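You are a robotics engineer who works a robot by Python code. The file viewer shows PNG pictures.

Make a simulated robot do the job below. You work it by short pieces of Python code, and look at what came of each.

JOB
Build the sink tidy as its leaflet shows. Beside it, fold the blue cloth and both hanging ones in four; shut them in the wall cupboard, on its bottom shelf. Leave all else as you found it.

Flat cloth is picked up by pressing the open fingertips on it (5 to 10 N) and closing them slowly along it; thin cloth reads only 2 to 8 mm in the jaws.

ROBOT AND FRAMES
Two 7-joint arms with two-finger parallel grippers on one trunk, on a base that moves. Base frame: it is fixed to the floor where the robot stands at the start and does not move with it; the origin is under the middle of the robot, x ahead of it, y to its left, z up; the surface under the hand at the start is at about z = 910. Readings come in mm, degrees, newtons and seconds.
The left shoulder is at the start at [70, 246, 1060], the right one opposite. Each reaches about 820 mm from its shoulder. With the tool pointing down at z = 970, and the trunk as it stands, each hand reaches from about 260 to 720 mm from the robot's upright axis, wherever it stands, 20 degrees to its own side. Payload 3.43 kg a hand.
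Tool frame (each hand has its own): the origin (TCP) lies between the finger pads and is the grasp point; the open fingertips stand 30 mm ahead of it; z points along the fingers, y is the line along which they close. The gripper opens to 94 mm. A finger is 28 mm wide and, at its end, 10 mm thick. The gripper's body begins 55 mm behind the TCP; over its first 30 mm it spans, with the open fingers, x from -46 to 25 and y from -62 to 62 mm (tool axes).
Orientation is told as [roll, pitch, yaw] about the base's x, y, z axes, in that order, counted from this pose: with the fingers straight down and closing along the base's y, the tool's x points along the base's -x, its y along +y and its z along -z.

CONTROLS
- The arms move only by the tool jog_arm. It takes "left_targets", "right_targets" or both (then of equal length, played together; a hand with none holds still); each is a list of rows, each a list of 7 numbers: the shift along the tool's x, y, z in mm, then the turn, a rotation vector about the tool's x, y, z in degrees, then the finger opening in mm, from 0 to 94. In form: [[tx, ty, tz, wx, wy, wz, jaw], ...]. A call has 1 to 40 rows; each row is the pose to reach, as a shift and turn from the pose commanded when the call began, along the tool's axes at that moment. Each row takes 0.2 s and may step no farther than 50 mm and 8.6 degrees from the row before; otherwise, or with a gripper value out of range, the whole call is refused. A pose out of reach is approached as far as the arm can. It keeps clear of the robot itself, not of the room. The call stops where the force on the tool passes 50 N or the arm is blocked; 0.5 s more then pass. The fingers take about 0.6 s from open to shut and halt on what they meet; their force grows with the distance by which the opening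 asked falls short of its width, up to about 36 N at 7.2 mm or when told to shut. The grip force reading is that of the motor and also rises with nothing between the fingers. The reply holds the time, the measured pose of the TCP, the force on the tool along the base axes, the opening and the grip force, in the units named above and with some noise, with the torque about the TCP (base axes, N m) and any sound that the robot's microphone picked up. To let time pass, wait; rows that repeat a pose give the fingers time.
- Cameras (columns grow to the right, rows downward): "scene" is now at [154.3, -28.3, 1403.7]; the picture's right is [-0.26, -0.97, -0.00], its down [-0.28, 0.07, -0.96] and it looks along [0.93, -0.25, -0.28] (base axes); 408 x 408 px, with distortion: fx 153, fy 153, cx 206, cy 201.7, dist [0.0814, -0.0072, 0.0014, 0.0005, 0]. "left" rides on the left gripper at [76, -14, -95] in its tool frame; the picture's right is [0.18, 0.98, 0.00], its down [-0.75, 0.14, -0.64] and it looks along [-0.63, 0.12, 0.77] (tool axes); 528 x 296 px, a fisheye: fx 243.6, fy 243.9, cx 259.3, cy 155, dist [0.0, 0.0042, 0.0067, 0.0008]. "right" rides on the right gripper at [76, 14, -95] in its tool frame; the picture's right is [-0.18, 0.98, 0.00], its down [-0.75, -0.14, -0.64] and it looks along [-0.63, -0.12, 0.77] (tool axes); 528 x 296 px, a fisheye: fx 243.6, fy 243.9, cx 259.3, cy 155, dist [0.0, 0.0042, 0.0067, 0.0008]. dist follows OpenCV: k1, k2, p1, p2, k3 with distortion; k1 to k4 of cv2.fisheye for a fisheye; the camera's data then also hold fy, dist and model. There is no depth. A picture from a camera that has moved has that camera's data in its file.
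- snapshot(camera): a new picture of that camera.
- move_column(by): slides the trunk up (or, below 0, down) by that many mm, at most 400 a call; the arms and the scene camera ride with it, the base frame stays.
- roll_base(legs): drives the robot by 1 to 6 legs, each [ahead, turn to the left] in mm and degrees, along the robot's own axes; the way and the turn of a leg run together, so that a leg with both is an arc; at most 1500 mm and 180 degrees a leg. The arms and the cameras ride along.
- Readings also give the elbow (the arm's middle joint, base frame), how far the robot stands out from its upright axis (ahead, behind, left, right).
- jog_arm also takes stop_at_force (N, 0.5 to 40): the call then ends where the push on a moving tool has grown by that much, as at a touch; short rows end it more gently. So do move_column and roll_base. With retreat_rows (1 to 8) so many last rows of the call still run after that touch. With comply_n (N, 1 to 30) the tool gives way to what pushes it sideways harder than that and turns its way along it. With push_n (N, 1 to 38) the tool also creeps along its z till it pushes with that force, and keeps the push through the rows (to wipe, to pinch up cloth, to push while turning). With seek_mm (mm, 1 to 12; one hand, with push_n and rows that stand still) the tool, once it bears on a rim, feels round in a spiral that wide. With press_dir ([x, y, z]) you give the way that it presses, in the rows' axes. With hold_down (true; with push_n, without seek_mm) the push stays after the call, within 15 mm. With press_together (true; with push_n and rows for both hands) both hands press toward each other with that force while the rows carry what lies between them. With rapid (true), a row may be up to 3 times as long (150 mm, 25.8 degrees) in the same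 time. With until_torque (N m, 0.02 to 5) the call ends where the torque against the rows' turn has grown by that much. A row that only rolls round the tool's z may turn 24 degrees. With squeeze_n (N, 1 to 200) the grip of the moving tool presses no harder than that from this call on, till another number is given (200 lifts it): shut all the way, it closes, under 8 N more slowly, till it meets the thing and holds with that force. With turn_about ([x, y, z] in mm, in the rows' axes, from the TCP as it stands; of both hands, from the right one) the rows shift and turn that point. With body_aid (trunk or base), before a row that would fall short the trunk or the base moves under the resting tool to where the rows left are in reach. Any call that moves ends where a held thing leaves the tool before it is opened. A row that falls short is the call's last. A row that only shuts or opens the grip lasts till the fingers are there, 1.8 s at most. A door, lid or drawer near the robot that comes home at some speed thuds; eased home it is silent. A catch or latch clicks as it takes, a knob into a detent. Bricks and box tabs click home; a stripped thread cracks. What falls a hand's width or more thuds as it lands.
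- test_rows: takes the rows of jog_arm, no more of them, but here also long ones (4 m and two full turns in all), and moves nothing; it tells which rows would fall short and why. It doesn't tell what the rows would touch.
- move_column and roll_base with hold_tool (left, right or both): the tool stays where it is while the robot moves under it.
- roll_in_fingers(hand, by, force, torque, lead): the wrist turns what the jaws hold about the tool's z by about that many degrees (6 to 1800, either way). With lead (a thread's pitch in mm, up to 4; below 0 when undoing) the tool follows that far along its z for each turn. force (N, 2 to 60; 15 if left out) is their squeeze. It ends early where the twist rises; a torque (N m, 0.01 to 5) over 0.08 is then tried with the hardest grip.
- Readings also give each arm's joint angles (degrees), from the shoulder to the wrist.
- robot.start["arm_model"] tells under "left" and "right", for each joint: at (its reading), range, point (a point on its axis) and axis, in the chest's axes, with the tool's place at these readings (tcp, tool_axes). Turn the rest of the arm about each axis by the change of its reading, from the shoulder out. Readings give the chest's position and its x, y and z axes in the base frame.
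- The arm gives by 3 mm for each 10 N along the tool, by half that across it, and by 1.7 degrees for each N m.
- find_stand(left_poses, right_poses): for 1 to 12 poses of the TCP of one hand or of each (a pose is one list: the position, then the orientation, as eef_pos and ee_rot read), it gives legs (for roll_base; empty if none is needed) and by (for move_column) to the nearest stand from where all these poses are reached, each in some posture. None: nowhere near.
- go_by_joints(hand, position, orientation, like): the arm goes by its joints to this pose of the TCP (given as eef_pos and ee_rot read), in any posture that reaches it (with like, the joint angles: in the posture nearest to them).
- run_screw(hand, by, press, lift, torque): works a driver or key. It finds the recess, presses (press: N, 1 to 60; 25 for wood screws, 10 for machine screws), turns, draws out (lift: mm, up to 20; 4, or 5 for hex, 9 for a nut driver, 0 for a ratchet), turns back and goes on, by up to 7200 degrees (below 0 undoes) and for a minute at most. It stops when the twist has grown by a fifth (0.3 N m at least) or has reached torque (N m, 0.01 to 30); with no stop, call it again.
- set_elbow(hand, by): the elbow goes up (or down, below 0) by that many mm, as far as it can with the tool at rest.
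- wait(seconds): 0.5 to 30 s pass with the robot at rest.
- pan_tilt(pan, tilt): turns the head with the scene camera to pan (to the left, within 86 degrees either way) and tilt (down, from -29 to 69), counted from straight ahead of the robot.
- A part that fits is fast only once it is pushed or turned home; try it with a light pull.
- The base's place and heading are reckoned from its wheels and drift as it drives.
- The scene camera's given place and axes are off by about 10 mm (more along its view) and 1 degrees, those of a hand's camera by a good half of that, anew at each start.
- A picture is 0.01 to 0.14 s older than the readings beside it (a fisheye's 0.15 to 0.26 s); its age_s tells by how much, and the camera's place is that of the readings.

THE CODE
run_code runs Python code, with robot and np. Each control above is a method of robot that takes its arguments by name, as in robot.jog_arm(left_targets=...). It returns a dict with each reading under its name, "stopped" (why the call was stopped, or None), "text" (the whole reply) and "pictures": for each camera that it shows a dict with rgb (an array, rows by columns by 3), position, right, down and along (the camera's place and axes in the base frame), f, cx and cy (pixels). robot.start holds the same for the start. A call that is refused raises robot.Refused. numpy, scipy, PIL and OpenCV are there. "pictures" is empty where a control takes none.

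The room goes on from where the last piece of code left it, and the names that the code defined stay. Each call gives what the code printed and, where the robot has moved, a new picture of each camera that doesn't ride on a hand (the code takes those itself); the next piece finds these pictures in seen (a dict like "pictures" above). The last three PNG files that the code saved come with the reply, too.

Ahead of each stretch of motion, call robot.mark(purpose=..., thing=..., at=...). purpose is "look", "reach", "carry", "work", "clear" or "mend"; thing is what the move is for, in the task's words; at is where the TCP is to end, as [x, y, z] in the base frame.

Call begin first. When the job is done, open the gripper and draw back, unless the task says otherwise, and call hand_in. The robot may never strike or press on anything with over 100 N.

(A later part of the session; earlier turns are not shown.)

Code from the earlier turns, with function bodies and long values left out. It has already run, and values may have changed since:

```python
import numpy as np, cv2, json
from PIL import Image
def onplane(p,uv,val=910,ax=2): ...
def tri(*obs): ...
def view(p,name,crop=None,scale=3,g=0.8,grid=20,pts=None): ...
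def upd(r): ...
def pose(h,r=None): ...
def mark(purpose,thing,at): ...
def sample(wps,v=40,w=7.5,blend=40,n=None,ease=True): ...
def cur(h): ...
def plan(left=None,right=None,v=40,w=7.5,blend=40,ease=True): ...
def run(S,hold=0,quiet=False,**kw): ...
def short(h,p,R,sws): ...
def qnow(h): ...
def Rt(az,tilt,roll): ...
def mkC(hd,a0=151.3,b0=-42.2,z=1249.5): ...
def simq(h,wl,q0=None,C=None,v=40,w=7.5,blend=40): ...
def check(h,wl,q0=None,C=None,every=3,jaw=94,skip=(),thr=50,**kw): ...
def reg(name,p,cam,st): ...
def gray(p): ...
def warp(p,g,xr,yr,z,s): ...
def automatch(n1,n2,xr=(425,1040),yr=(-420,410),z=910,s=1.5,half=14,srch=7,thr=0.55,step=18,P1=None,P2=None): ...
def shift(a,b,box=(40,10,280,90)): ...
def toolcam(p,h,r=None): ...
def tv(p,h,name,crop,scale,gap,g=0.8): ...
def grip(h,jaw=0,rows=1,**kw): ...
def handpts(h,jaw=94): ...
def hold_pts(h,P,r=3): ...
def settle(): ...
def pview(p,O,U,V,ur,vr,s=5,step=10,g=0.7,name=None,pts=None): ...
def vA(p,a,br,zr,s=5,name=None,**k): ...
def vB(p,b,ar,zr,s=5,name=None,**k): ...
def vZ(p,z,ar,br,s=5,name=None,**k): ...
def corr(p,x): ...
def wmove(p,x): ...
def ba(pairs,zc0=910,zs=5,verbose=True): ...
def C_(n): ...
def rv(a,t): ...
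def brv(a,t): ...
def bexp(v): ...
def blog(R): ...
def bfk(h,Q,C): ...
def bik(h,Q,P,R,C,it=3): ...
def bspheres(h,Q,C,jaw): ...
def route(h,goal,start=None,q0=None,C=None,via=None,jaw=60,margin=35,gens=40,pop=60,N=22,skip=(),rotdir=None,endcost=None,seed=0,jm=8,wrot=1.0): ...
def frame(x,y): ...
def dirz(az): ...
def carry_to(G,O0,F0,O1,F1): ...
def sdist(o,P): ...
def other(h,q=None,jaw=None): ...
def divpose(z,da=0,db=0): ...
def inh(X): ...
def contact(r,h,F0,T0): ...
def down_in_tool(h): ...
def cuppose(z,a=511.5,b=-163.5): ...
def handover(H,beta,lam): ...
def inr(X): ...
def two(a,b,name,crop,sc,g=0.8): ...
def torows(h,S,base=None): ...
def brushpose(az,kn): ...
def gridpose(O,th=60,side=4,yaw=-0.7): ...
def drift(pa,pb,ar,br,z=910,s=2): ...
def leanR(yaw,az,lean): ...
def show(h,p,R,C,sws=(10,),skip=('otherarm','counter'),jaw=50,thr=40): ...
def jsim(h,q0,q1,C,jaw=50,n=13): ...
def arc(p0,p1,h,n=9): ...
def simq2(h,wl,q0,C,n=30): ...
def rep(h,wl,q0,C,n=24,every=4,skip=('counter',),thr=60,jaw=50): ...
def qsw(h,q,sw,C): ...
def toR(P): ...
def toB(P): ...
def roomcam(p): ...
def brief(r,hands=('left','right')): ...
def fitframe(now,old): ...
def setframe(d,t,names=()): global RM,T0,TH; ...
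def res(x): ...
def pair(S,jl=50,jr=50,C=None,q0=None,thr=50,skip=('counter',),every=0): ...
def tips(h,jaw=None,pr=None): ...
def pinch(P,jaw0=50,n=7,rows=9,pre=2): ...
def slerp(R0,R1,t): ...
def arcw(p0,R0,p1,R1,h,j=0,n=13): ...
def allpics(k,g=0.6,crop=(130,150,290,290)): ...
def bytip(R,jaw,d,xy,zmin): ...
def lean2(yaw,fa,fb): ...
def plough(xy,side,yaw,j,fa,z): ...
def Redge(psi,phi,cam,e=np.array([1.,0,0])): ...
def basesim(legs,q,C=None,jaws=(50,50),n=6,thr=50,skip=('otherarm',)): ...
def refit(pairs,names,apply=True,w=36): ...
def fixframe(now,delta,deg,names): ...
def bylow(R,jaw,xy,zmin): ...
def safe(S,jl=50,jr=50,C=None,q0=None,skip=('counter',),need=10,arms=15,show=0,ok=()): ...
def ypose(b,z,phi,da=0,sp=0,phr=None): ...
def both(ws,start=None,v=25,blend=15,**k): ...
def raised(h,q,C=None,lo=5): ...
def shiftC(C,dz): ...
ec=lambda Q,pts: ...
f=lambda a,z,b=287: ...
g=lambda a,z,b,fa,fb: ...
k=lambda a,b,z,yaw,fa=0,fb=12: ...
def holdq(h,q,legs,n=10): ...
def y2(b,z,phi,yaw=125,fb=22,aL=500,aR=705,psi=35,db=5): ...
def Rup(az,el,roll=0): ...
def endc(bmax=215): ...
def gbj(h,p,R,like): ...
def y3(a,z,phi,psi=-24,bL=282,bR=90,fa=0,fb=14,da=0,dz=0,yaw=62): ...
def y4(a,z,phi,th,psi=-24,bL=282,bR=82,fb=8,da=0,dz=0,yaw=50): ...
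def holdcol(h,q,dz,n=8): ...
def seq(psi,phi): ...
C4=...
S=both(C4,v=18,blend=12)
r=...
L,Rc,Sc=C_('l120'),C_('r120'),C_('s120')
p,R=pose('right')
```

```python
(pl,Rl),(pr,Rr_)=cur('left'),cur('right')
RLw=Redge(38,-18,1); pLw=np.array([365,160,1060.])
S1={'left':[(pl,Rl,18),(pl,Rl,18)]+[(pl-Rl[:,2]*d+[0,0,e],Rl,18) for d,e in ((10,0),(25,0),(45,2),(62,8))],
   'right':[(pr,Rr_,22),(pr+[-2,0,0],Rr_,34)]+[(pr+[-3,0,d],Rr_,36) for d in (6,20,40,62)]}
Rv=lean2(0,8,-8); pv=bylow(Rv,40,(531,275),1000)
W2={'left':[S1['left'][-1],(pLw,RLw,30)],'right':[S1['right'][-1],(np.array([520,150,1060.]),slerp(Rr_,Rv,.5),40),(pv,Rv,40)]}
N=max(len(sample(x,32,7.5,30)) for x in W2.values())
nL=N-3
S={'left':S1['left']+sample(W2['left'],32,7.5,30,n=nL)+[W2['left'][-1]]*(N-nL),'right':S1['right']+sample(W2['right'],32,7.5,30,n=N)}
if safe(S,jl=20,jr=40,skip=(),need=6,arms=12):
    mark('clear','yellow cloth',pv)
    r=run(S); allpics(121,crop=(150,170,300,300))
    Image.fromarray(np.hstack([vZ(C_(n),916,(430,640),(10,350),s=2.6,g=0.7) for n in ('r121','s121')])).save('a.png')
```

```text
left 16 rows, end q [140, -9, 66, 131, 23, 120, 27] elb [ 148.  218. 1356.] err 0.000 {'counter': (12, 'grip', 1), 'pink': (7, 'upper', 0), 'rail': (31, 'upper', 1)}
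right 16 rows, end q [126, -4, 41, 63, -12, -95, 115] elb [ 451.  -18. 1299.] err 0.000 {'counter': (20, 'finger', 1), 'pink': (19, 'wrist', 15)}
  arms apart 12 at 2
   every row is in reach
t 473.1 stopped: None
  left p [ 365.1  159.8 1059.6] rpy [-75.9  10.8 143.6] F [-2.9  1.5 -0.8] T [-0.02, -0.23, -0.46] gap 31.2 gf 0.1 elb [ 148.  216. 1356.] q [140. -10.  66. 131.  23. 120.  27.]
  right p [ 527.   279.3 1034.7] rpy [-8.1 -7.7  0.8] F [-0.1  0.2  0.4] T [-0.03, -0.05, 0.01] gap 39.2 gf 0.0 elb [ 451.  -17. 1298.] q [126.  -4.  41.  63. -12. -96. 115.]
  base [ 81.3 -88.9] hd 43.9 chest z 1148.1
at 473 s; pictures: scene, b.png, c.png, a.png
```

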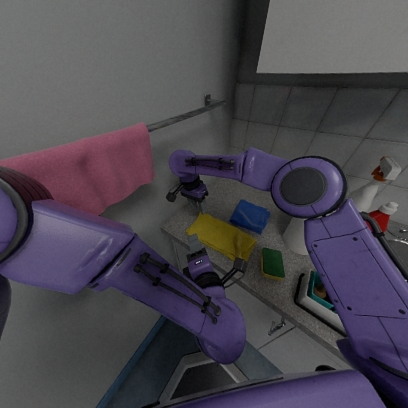

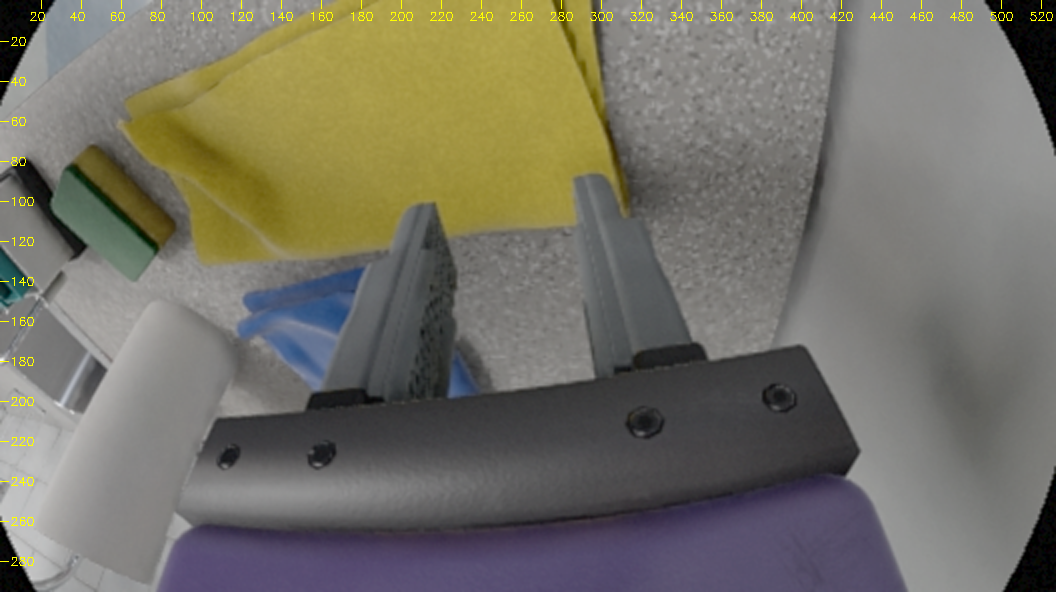

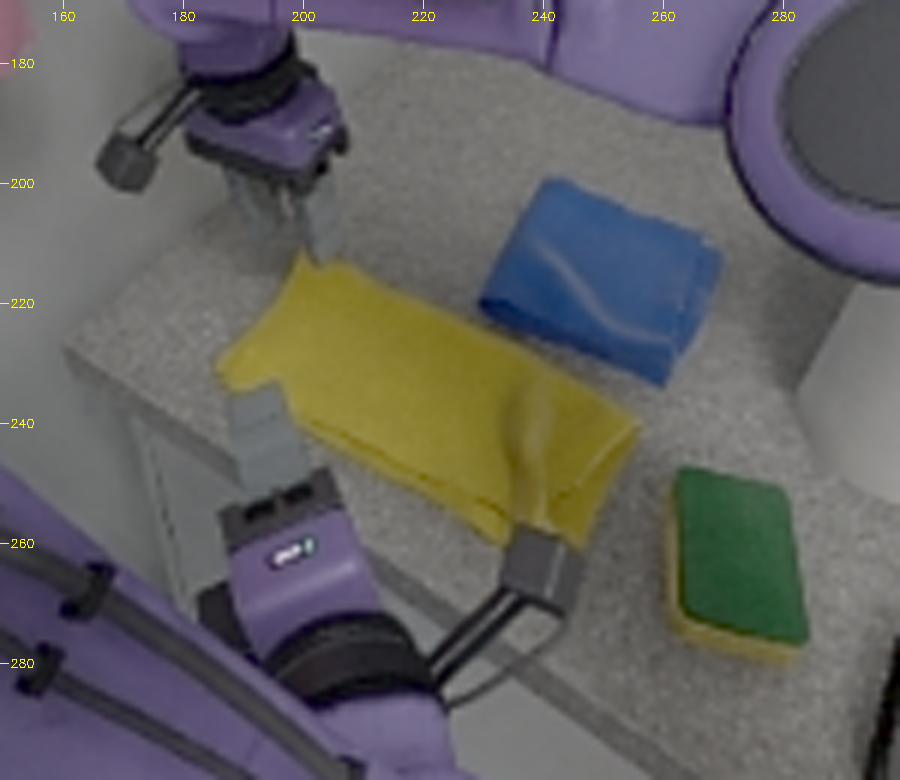

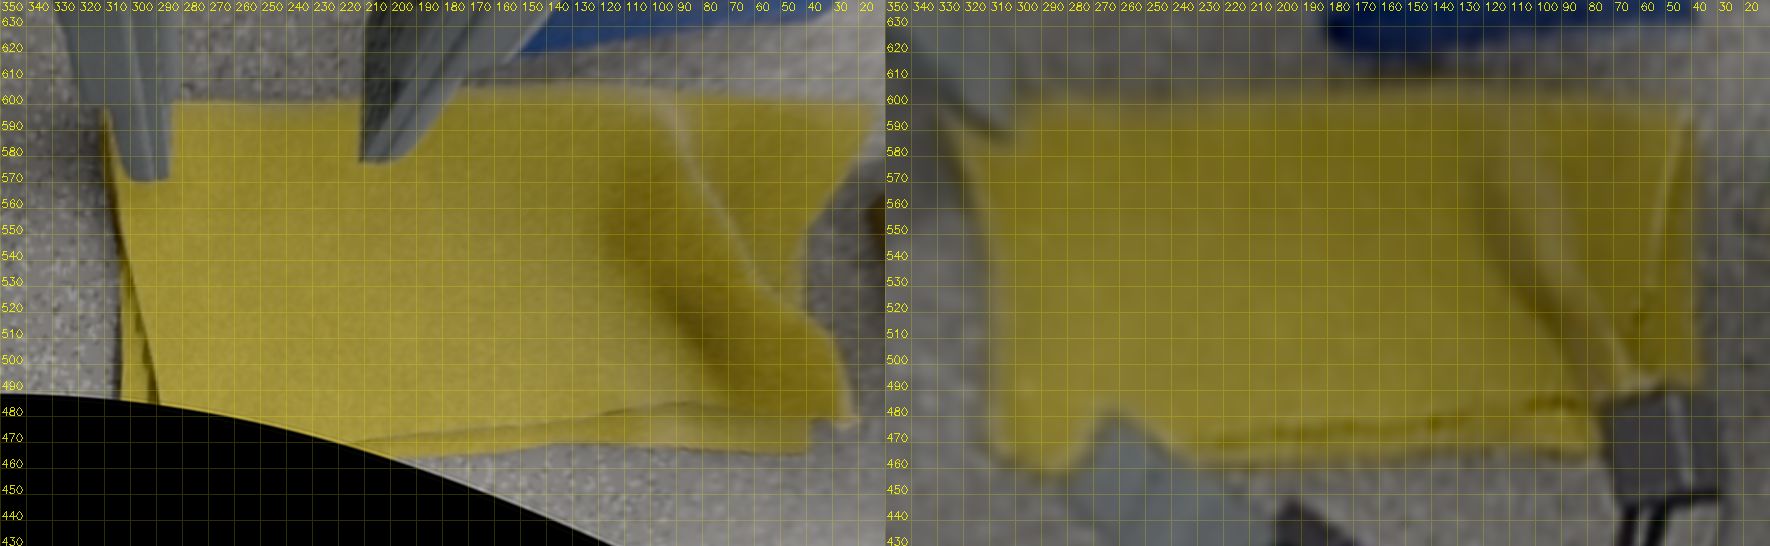

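```python
h='right'
Rp=lean2(0,8,-7); pp=bylow(Rp,40,(538,287),912); print(pp)
S=plan(right=[(pp+[0,0,30],Rp,40),(pp+[0,0,9],Rp,40)],v=30,blend=10)
if safe(S,jr=40):
    mark('reach','yellow cloth',pp)
    r=run(S); allpics(122,crop=(150,170,300,300)); print(tips(h))
    vZ(C_('r122'),915,(490,620),(230,350),s=6,g=0.7,name='a.png')
```

```text
[533.9 290.6 947. ]
right 5 rows, end q [117, -6, 38, 61, -19, -85, 112] elb [ 459.    2. 1258.] err 0.000 {'pink': (20, 'wrist', 0)}
  arms apart 73 at 4
   every row is in reach
t 474.6 stopped: None
  right p [533.8 291.  956.3] rpy [-7.1 -8.1  0.6] F [0.7 0.2 0.6] T [-0.02, 0.09, -0.02] gap 39.2 gf 0.1 elb [ 458.    3. 1258.] q [117.  -6.  38.  61. -19. -86. 112.]
  base [ 81.3 -88.9] hd 43.9 chest z 1148.7
[[551.7 267.6 931.2]
 [524.  267.4 927.3]
 [551.7 257.7 932.5]
 [524.  257.4 928.5]
 [552.1 307.3 926.4]
 [524.3 307.1 922.4]
 [552.1 317.3 925.1]
 [524.4 317.  921.2]]
at 475 s; pictures: scene, b.png, c.png, a.png
```

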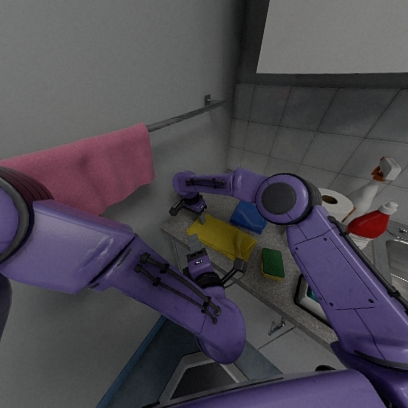

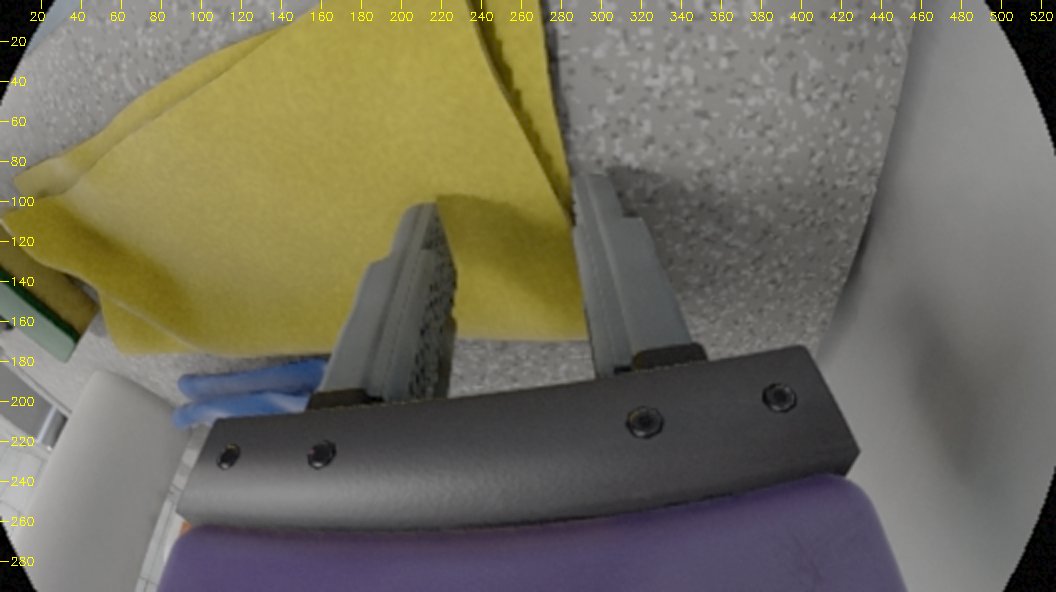

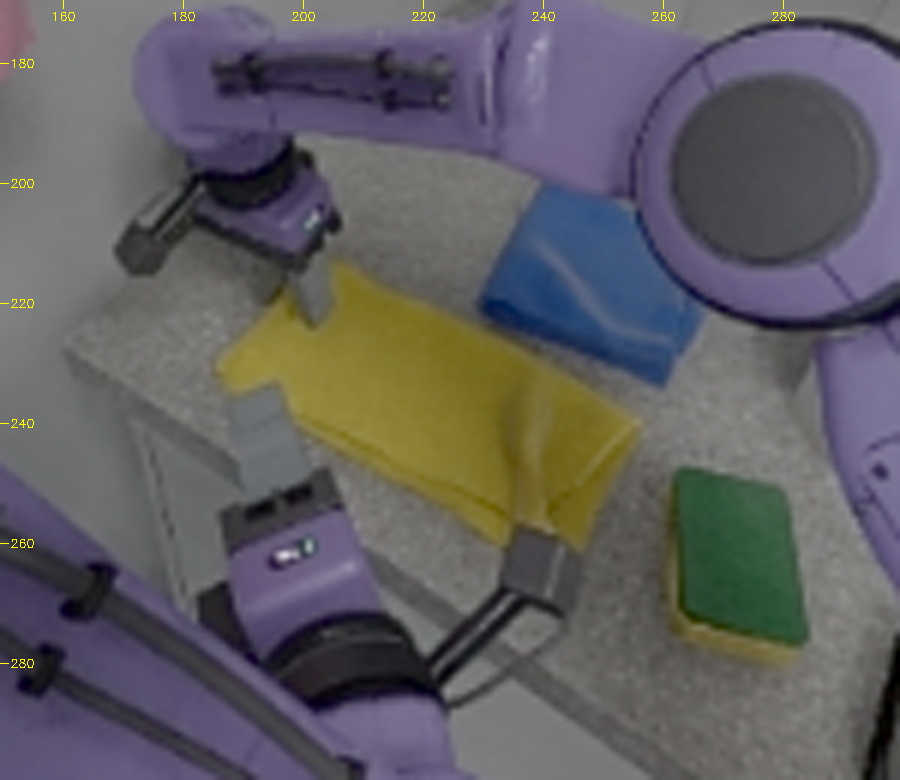

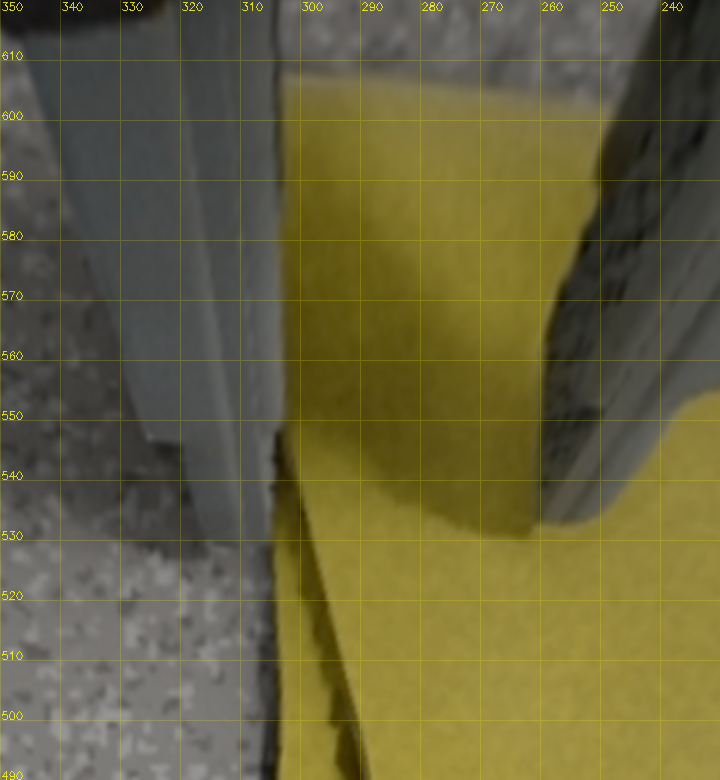

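```python
h='right'
pp=bylow(Rp,40,(538,287),912.5)
r=run({h:[(pp+[0,0,3],Rp,40),(pp,Rp,40)]},quiet=True)
p,R=cur(h); d=p-pp
def at(fb,j): Rj=lean2(0,8,fb); return (bylow(Rj,max(j,10),(538,287),912.5)+d,Rj,j)
r=run({h:[(p,R,40)]*3+[at(-9,28),at(-12,18),at(-13,0),at(-13,0)]},push_n=7,press_dir=down_in_tool(h))
allpics(123,crop=(150,170,300,300)); print(tips(h)[:,2])
view(C_('l123'),'a.png',crop=(240,0,420,120),scale=6,g=0.7)
```

```text
t 477.1 stopped: None
  right p [534.5 293.6 945.9] rpy [-12.6  -7.6   0.4] F [-0.2 -0.2  6.8] T [-0.14, -0.03, 0.01] gap 6.2 gf 15.2 elb [ 448.   21. 1230.] q [112. -10.  37.  50. -13. -96. 114.]
  base [ 81.3 -88.9] hd 43.9 chest z 1148.7
[918.7 915.  920.9 917.2 918.7 915.  916.6 912.9]
at 477 s; pictures: scene, b.png, c.png, a.png
```

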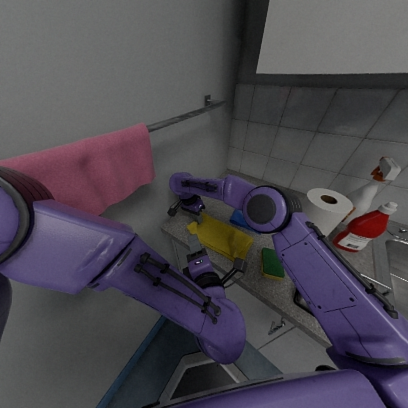

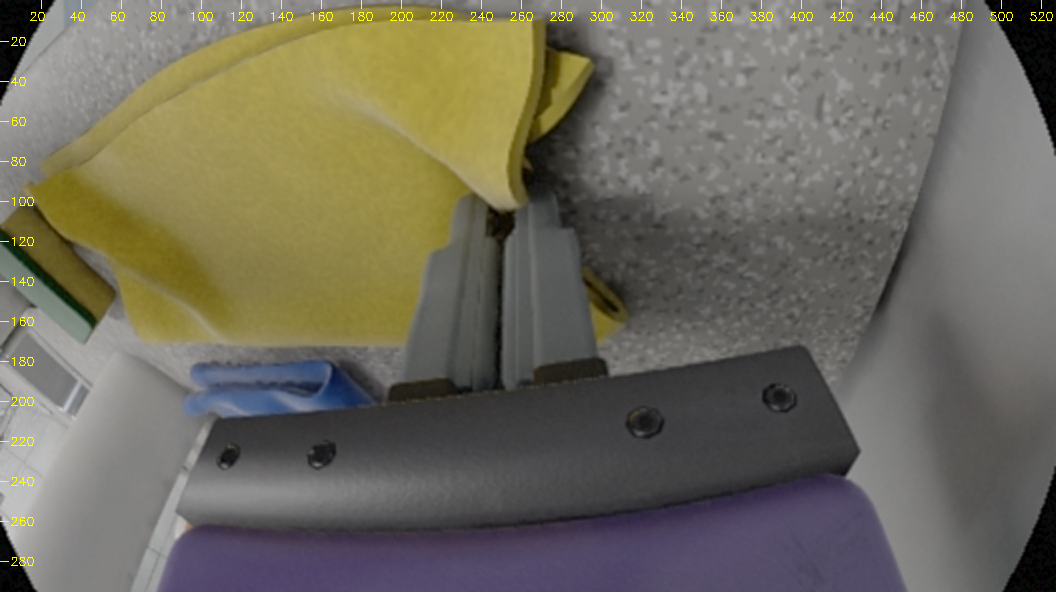

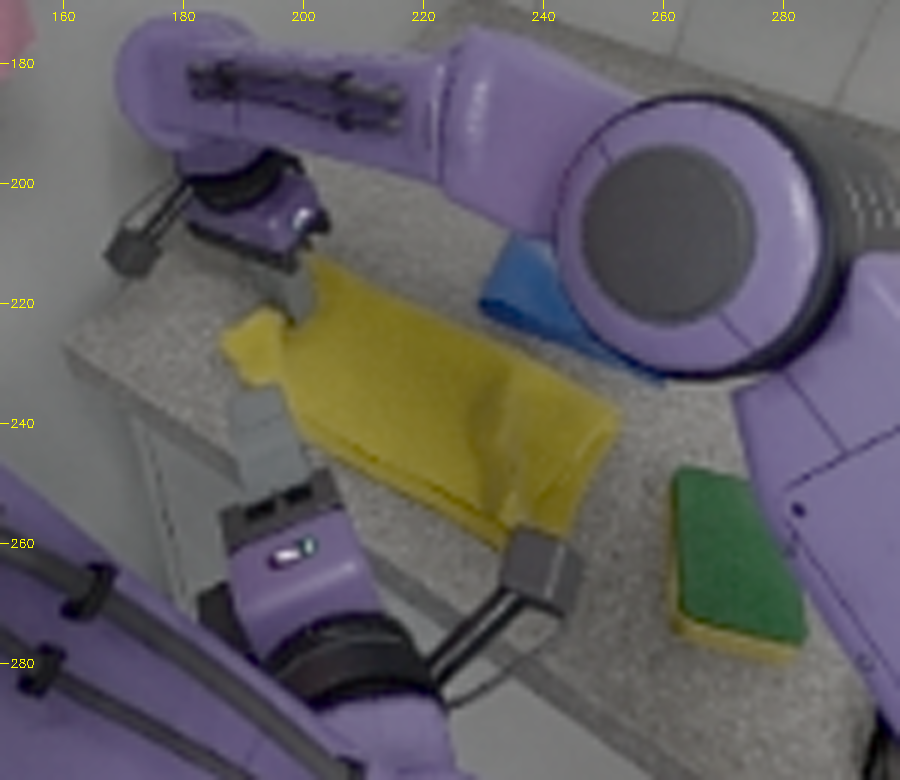

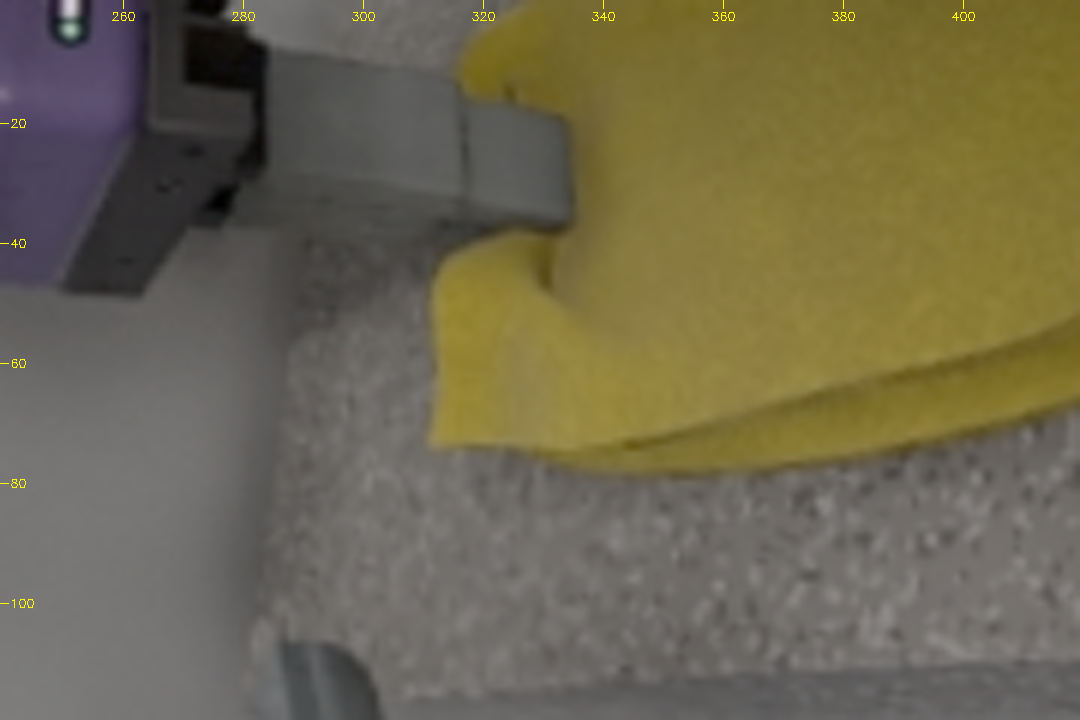

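```python
h='right'
m=lambda b,z,fb,a=536,fa=8:(bylow(lean2(0,fa,fb),8,(a,b),z),lean2(0,fa,fb),0)
p,R=cur(h)
S={h:[(p+[0,0,2],R,0),m(286,924,-11),m(281,943,-7),m(270,962,-2),m(262,972,1)]}
if safe(S,jr=8):
    mark('work','yellow cloth',[535,130,960])
    r=run(S); allpics(124,crop=(150,170,300,300))
    view(C_('l124'),'a.png',crop=(220,0,420,120),scale=6,g=0.7)
```

```text
right 5 rows, end q [130, 3, 39, 79, -23, -74, 111] elb [ 470.  -51. 1317.] err 0.000 {'leftwall': (23, 'wrist', 0), 'pink': (28, 'wrist', 2)}
  arms apart 46 at 0
   every row is in reach
t 478.9 stopped: None
  right p [ 531.4  261.9 1000.6] rpy [ 0.7 -8.2  0.2] F [0.1 0.  0.3] T [-0.07, 0.03, -0.03] gap 4.5 gf 36.1 elb [ 471.  -50. 1316.] q [130.   3.  40.  79. -24. -74. 112.]
  base [ 81.3 -88.9] hd 43.9 chest z 1148.4
   right off by [-0.5  0.4 -3.3]
at 479 s; pictures: scene, b.png, c.png, a.png
```

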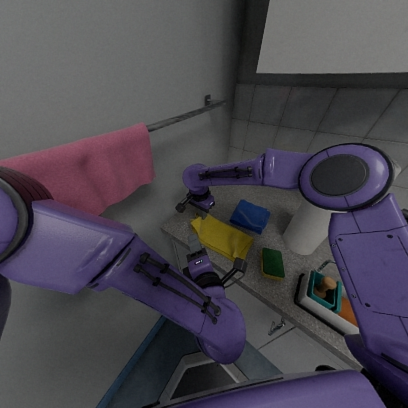

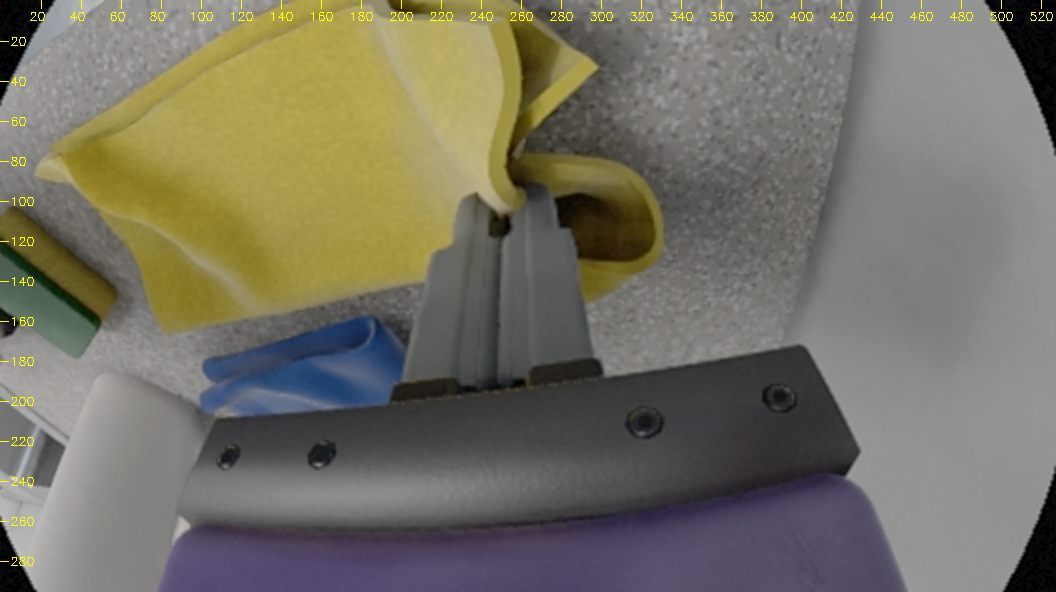

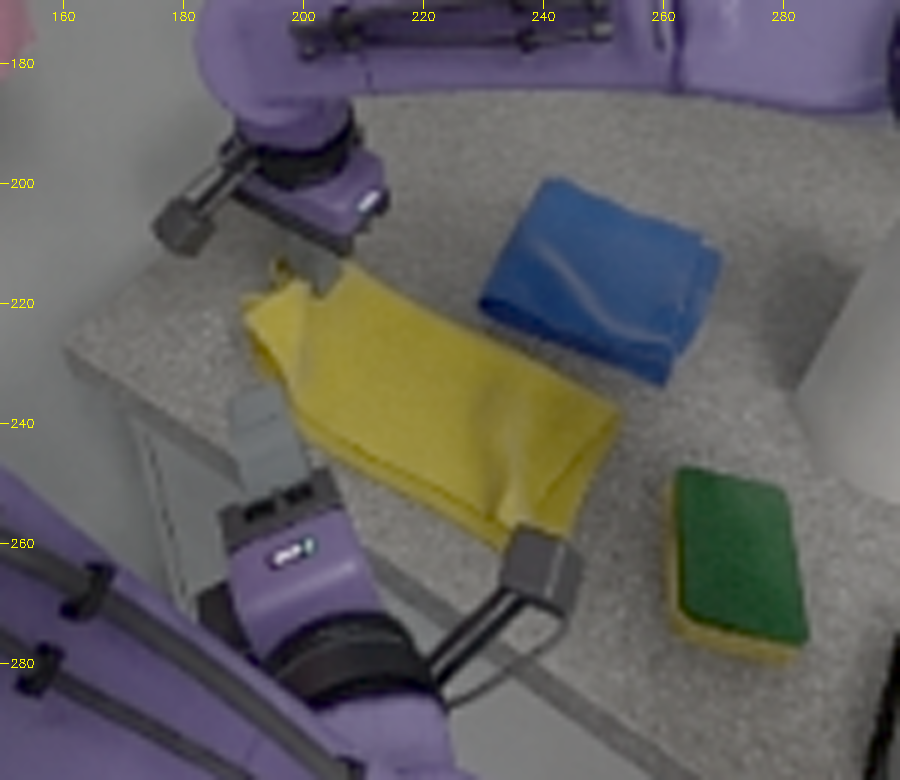

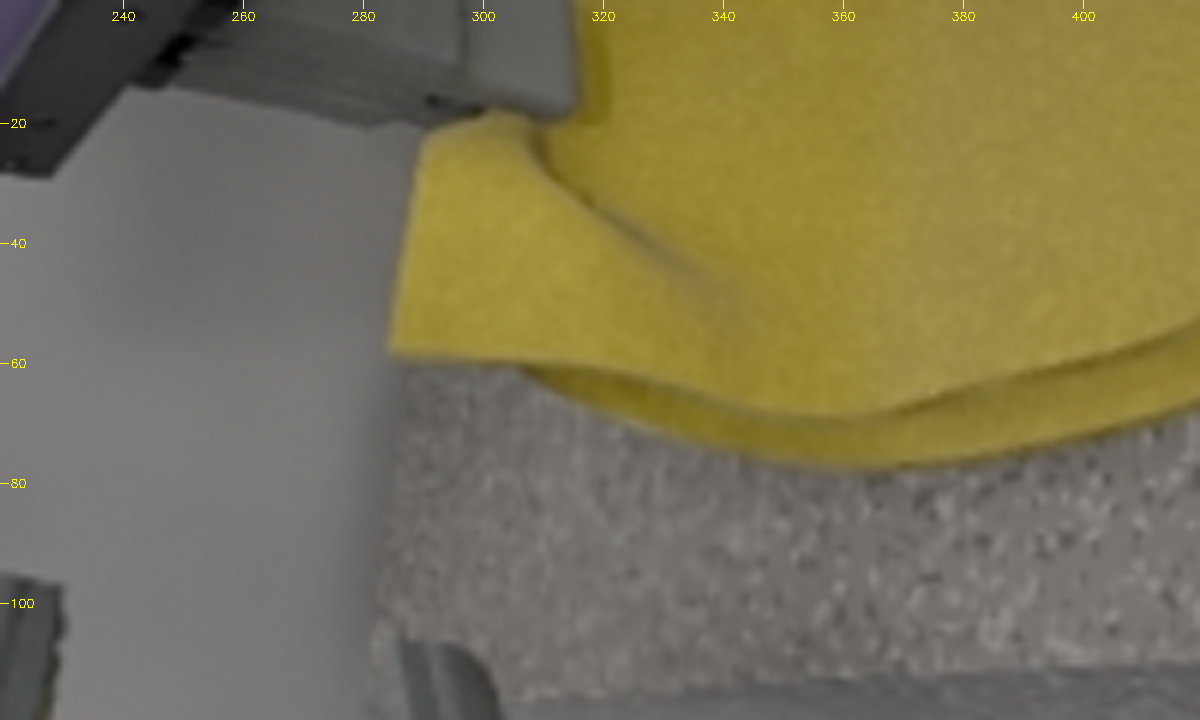

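```python
print(onplane(C_('r124'),np.array([(83,166),(17,87)],float),915), onplane(C_('s124'),np.array([(253,238.5),(245,257)],float),915))
S=plan(right=[m(228,1004,12,535,6),m(188,1010,24,535,3),m(145,988,36,535,0),m(112,960,43,535,-2)],v=22,blend=10)
if safe(S,jr=8):
    r=run(S); allpics(125,crop=(180,190,300,300))
    Image.fromarray(np.hstack([vZ(C_(n),922,(430,640),(10,260),s=3,g=0.7) for n in ('r125','s125')])).save('a.png')
```

```text
[[602.2  26.4 915. ]
 [473.4  22.2 915. ]] [[596.3  54.5 915. ]
 [503.8  47.6 915. ]]
right 11 rows, end q [160, 58, 10, 134, -72, -21, 100] elb [ 528. -335. 1286.] err 0.000 {}
  arms apart 43 at 8
   every row is in reach
t 481.7 stopped: None
  right p [535.3  91.7 991.2] rpy [42.9  1.4  0.5] F [-1.1 -1.1  0.8] T [-0.04, -0.08, -0.11] gap 4.1 gf 36.5 elb [ 528. -334. 1287.] q [160.  58.  10. 135. -73. -21. 101.]
  base [ 81.3 -88.9] hd 43.9 chest z 1148.0
at 482 s; pictures: scene, b.png, c.png, a.png
```

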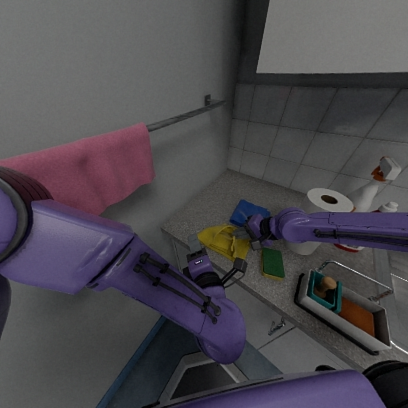

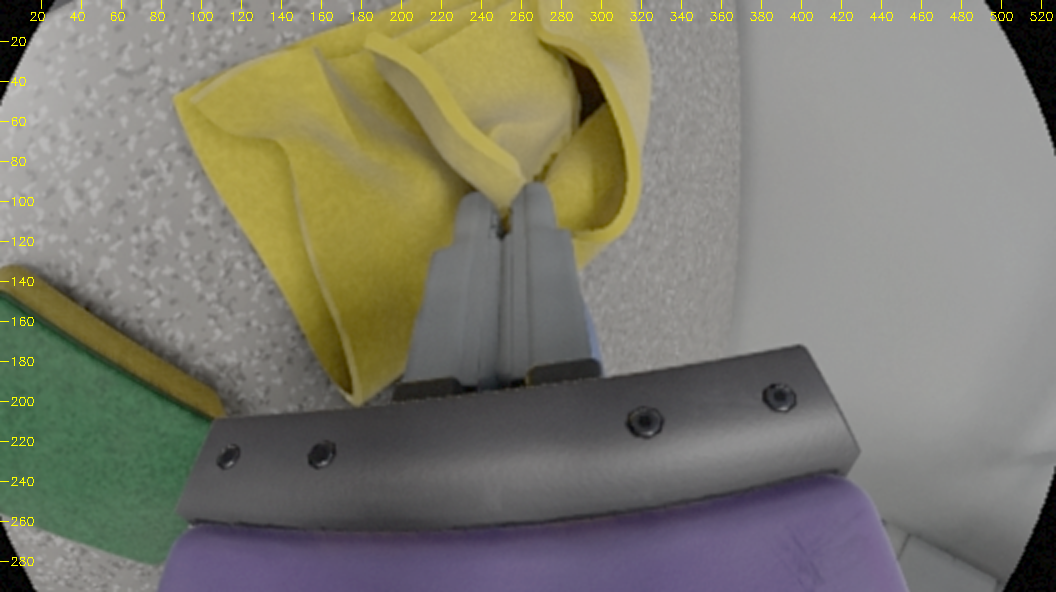

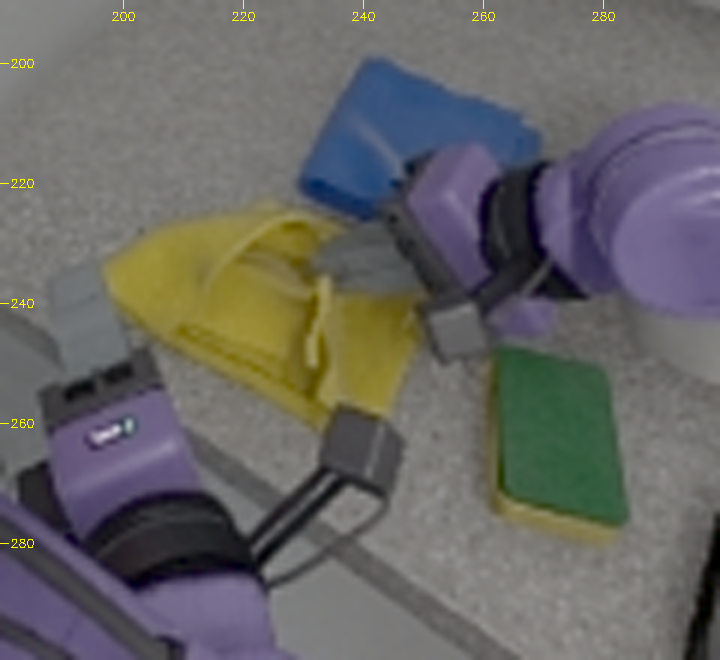

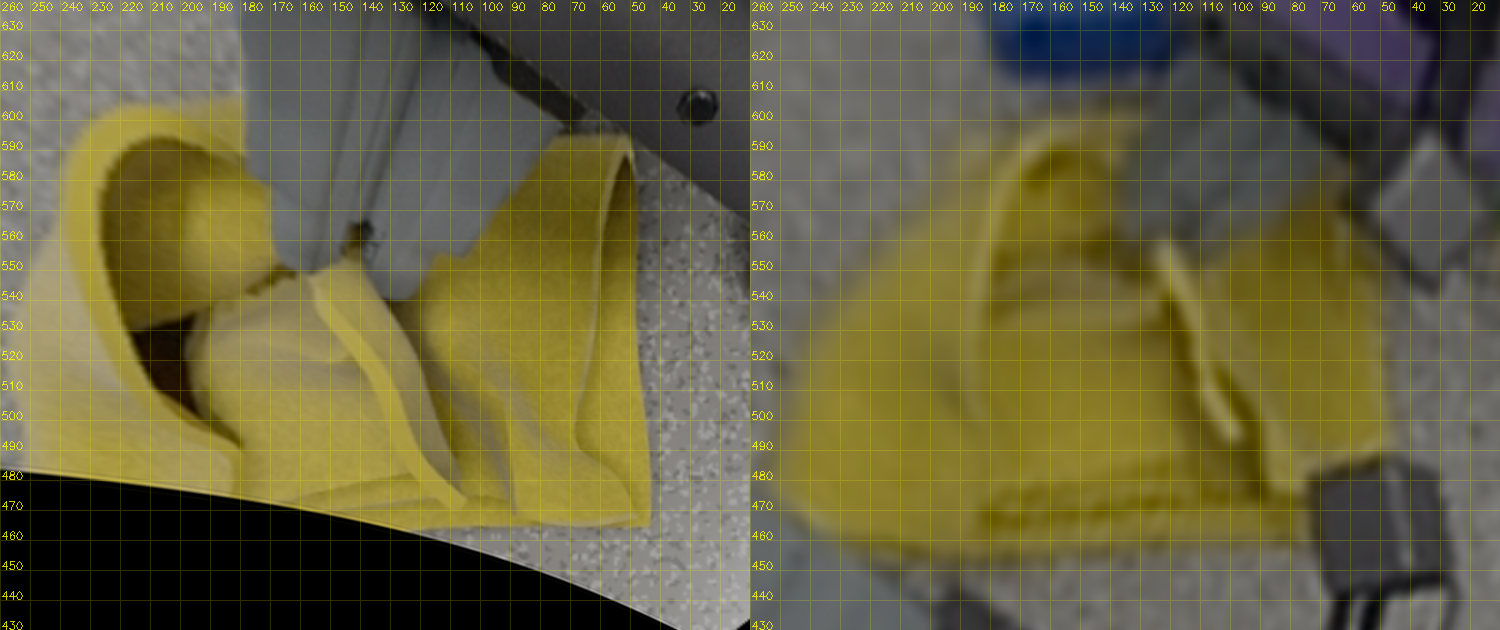

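```python
allpics(126,crop=(185,205,270,280))
view(C_('s126'),'c.png',crop=(185,205,270,280),scale=13,g=0.9,grid=10)
view(C_('r126'),'b.png',crop=(80,0,340,210),scale=5,g=1.0,grid=20)
view(C_('l126'),'a.png',crop=(250,0,528,140),scale=5,g=0.9,grid=20)
print(C_('l126')['position'],C_('r126')['position'])
```

```text
[ 368.    46.2 1108.9] [ 466.4   35.1 1072.4]
at 482 s; pictures: c.png, b.png, a.png
```

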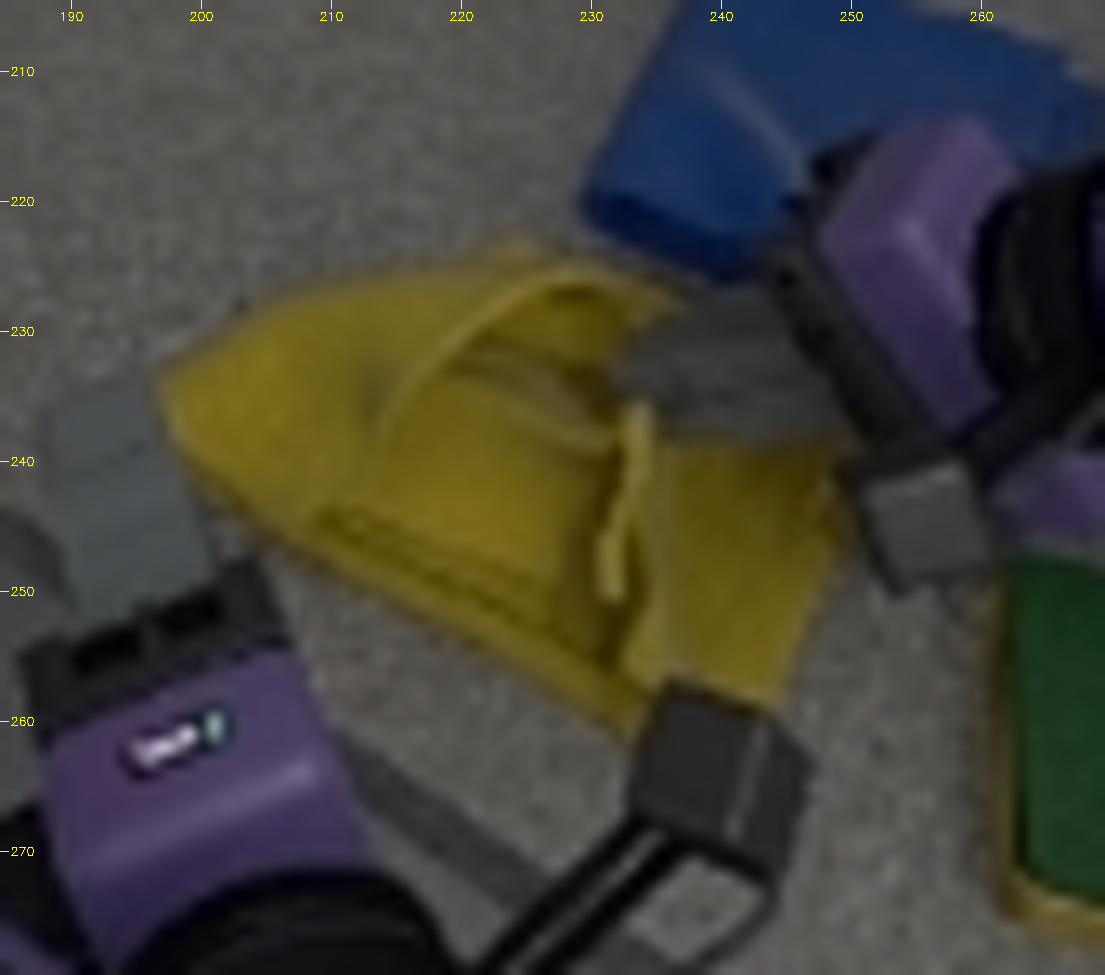

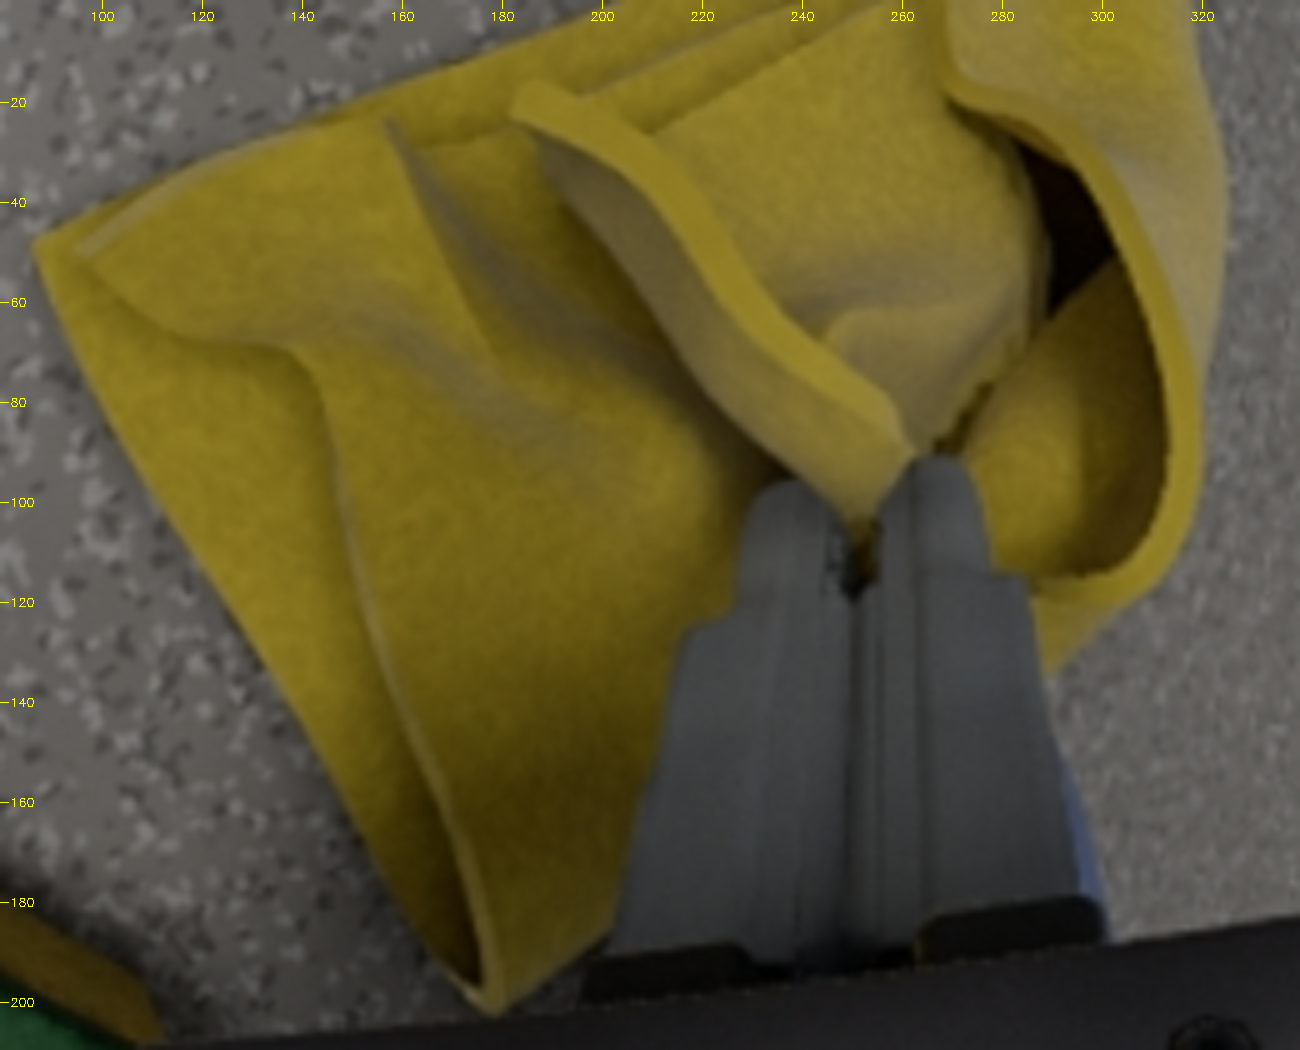

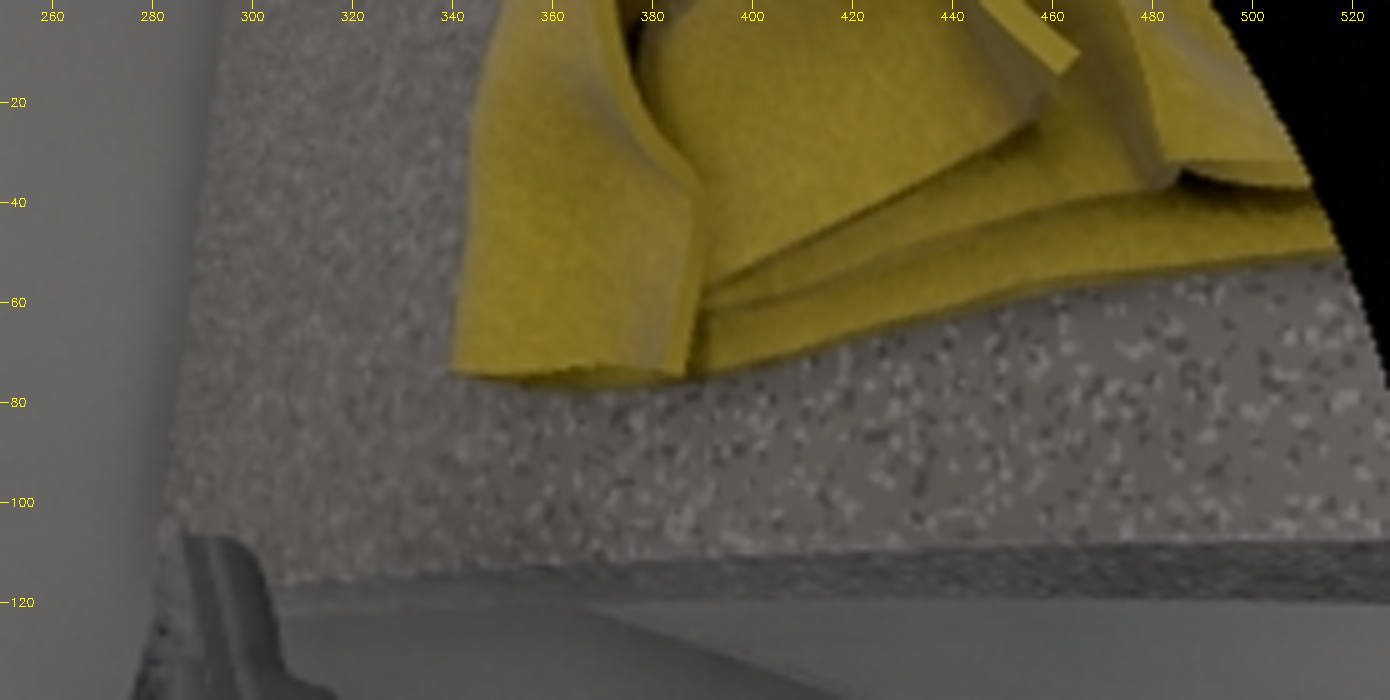

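```python
S=plan(right=[m(92,952,44,537,-3),m(72,940,44,539,-4)],v=16,blend=8)
if safe(S,jr=8):
    r=run(S); allpics(127,crop=(185,205,270,280))
    view(C_('s127'),'c.png',crop=(185,205,270,280),scale=13,g=0.9,grid=10)
    Image.fromarray(np.hstack([vZ(C_(n),922,(430,640),(10,260),s=2.4,g=0.7) for n in ('r127','l127','s127')])).save('a.png')
```

```text
right 5 rows, end q [170, 53, -8, 137, -37, -11, 56] elb [ 505. -344. 1312.] err 0.001 {'roll': (33, 'wrist', 4), 'gsponge': (27, 'grip', 4), 'trail': (42, 'wrist', 4)}
  arms apart 51 at 0
   every row is in reach
t 483.2 stopped: None
  right p [541.4  51.2 971.4] rpy [44.   3.   1.4] F [-2.  -0.9  0.6] T [-0.04, -0.14, -0.18] gap 4.1 gf 36.1 elb [ 504. -339. 1317.] q [170.  51.  -8. 137. -27. -10.  46.]
  base [ 81.3 -88.9] hd 43.9 chest z 1147.6
at 483 s; pictures: scene, b.png, c.png, a.png
```

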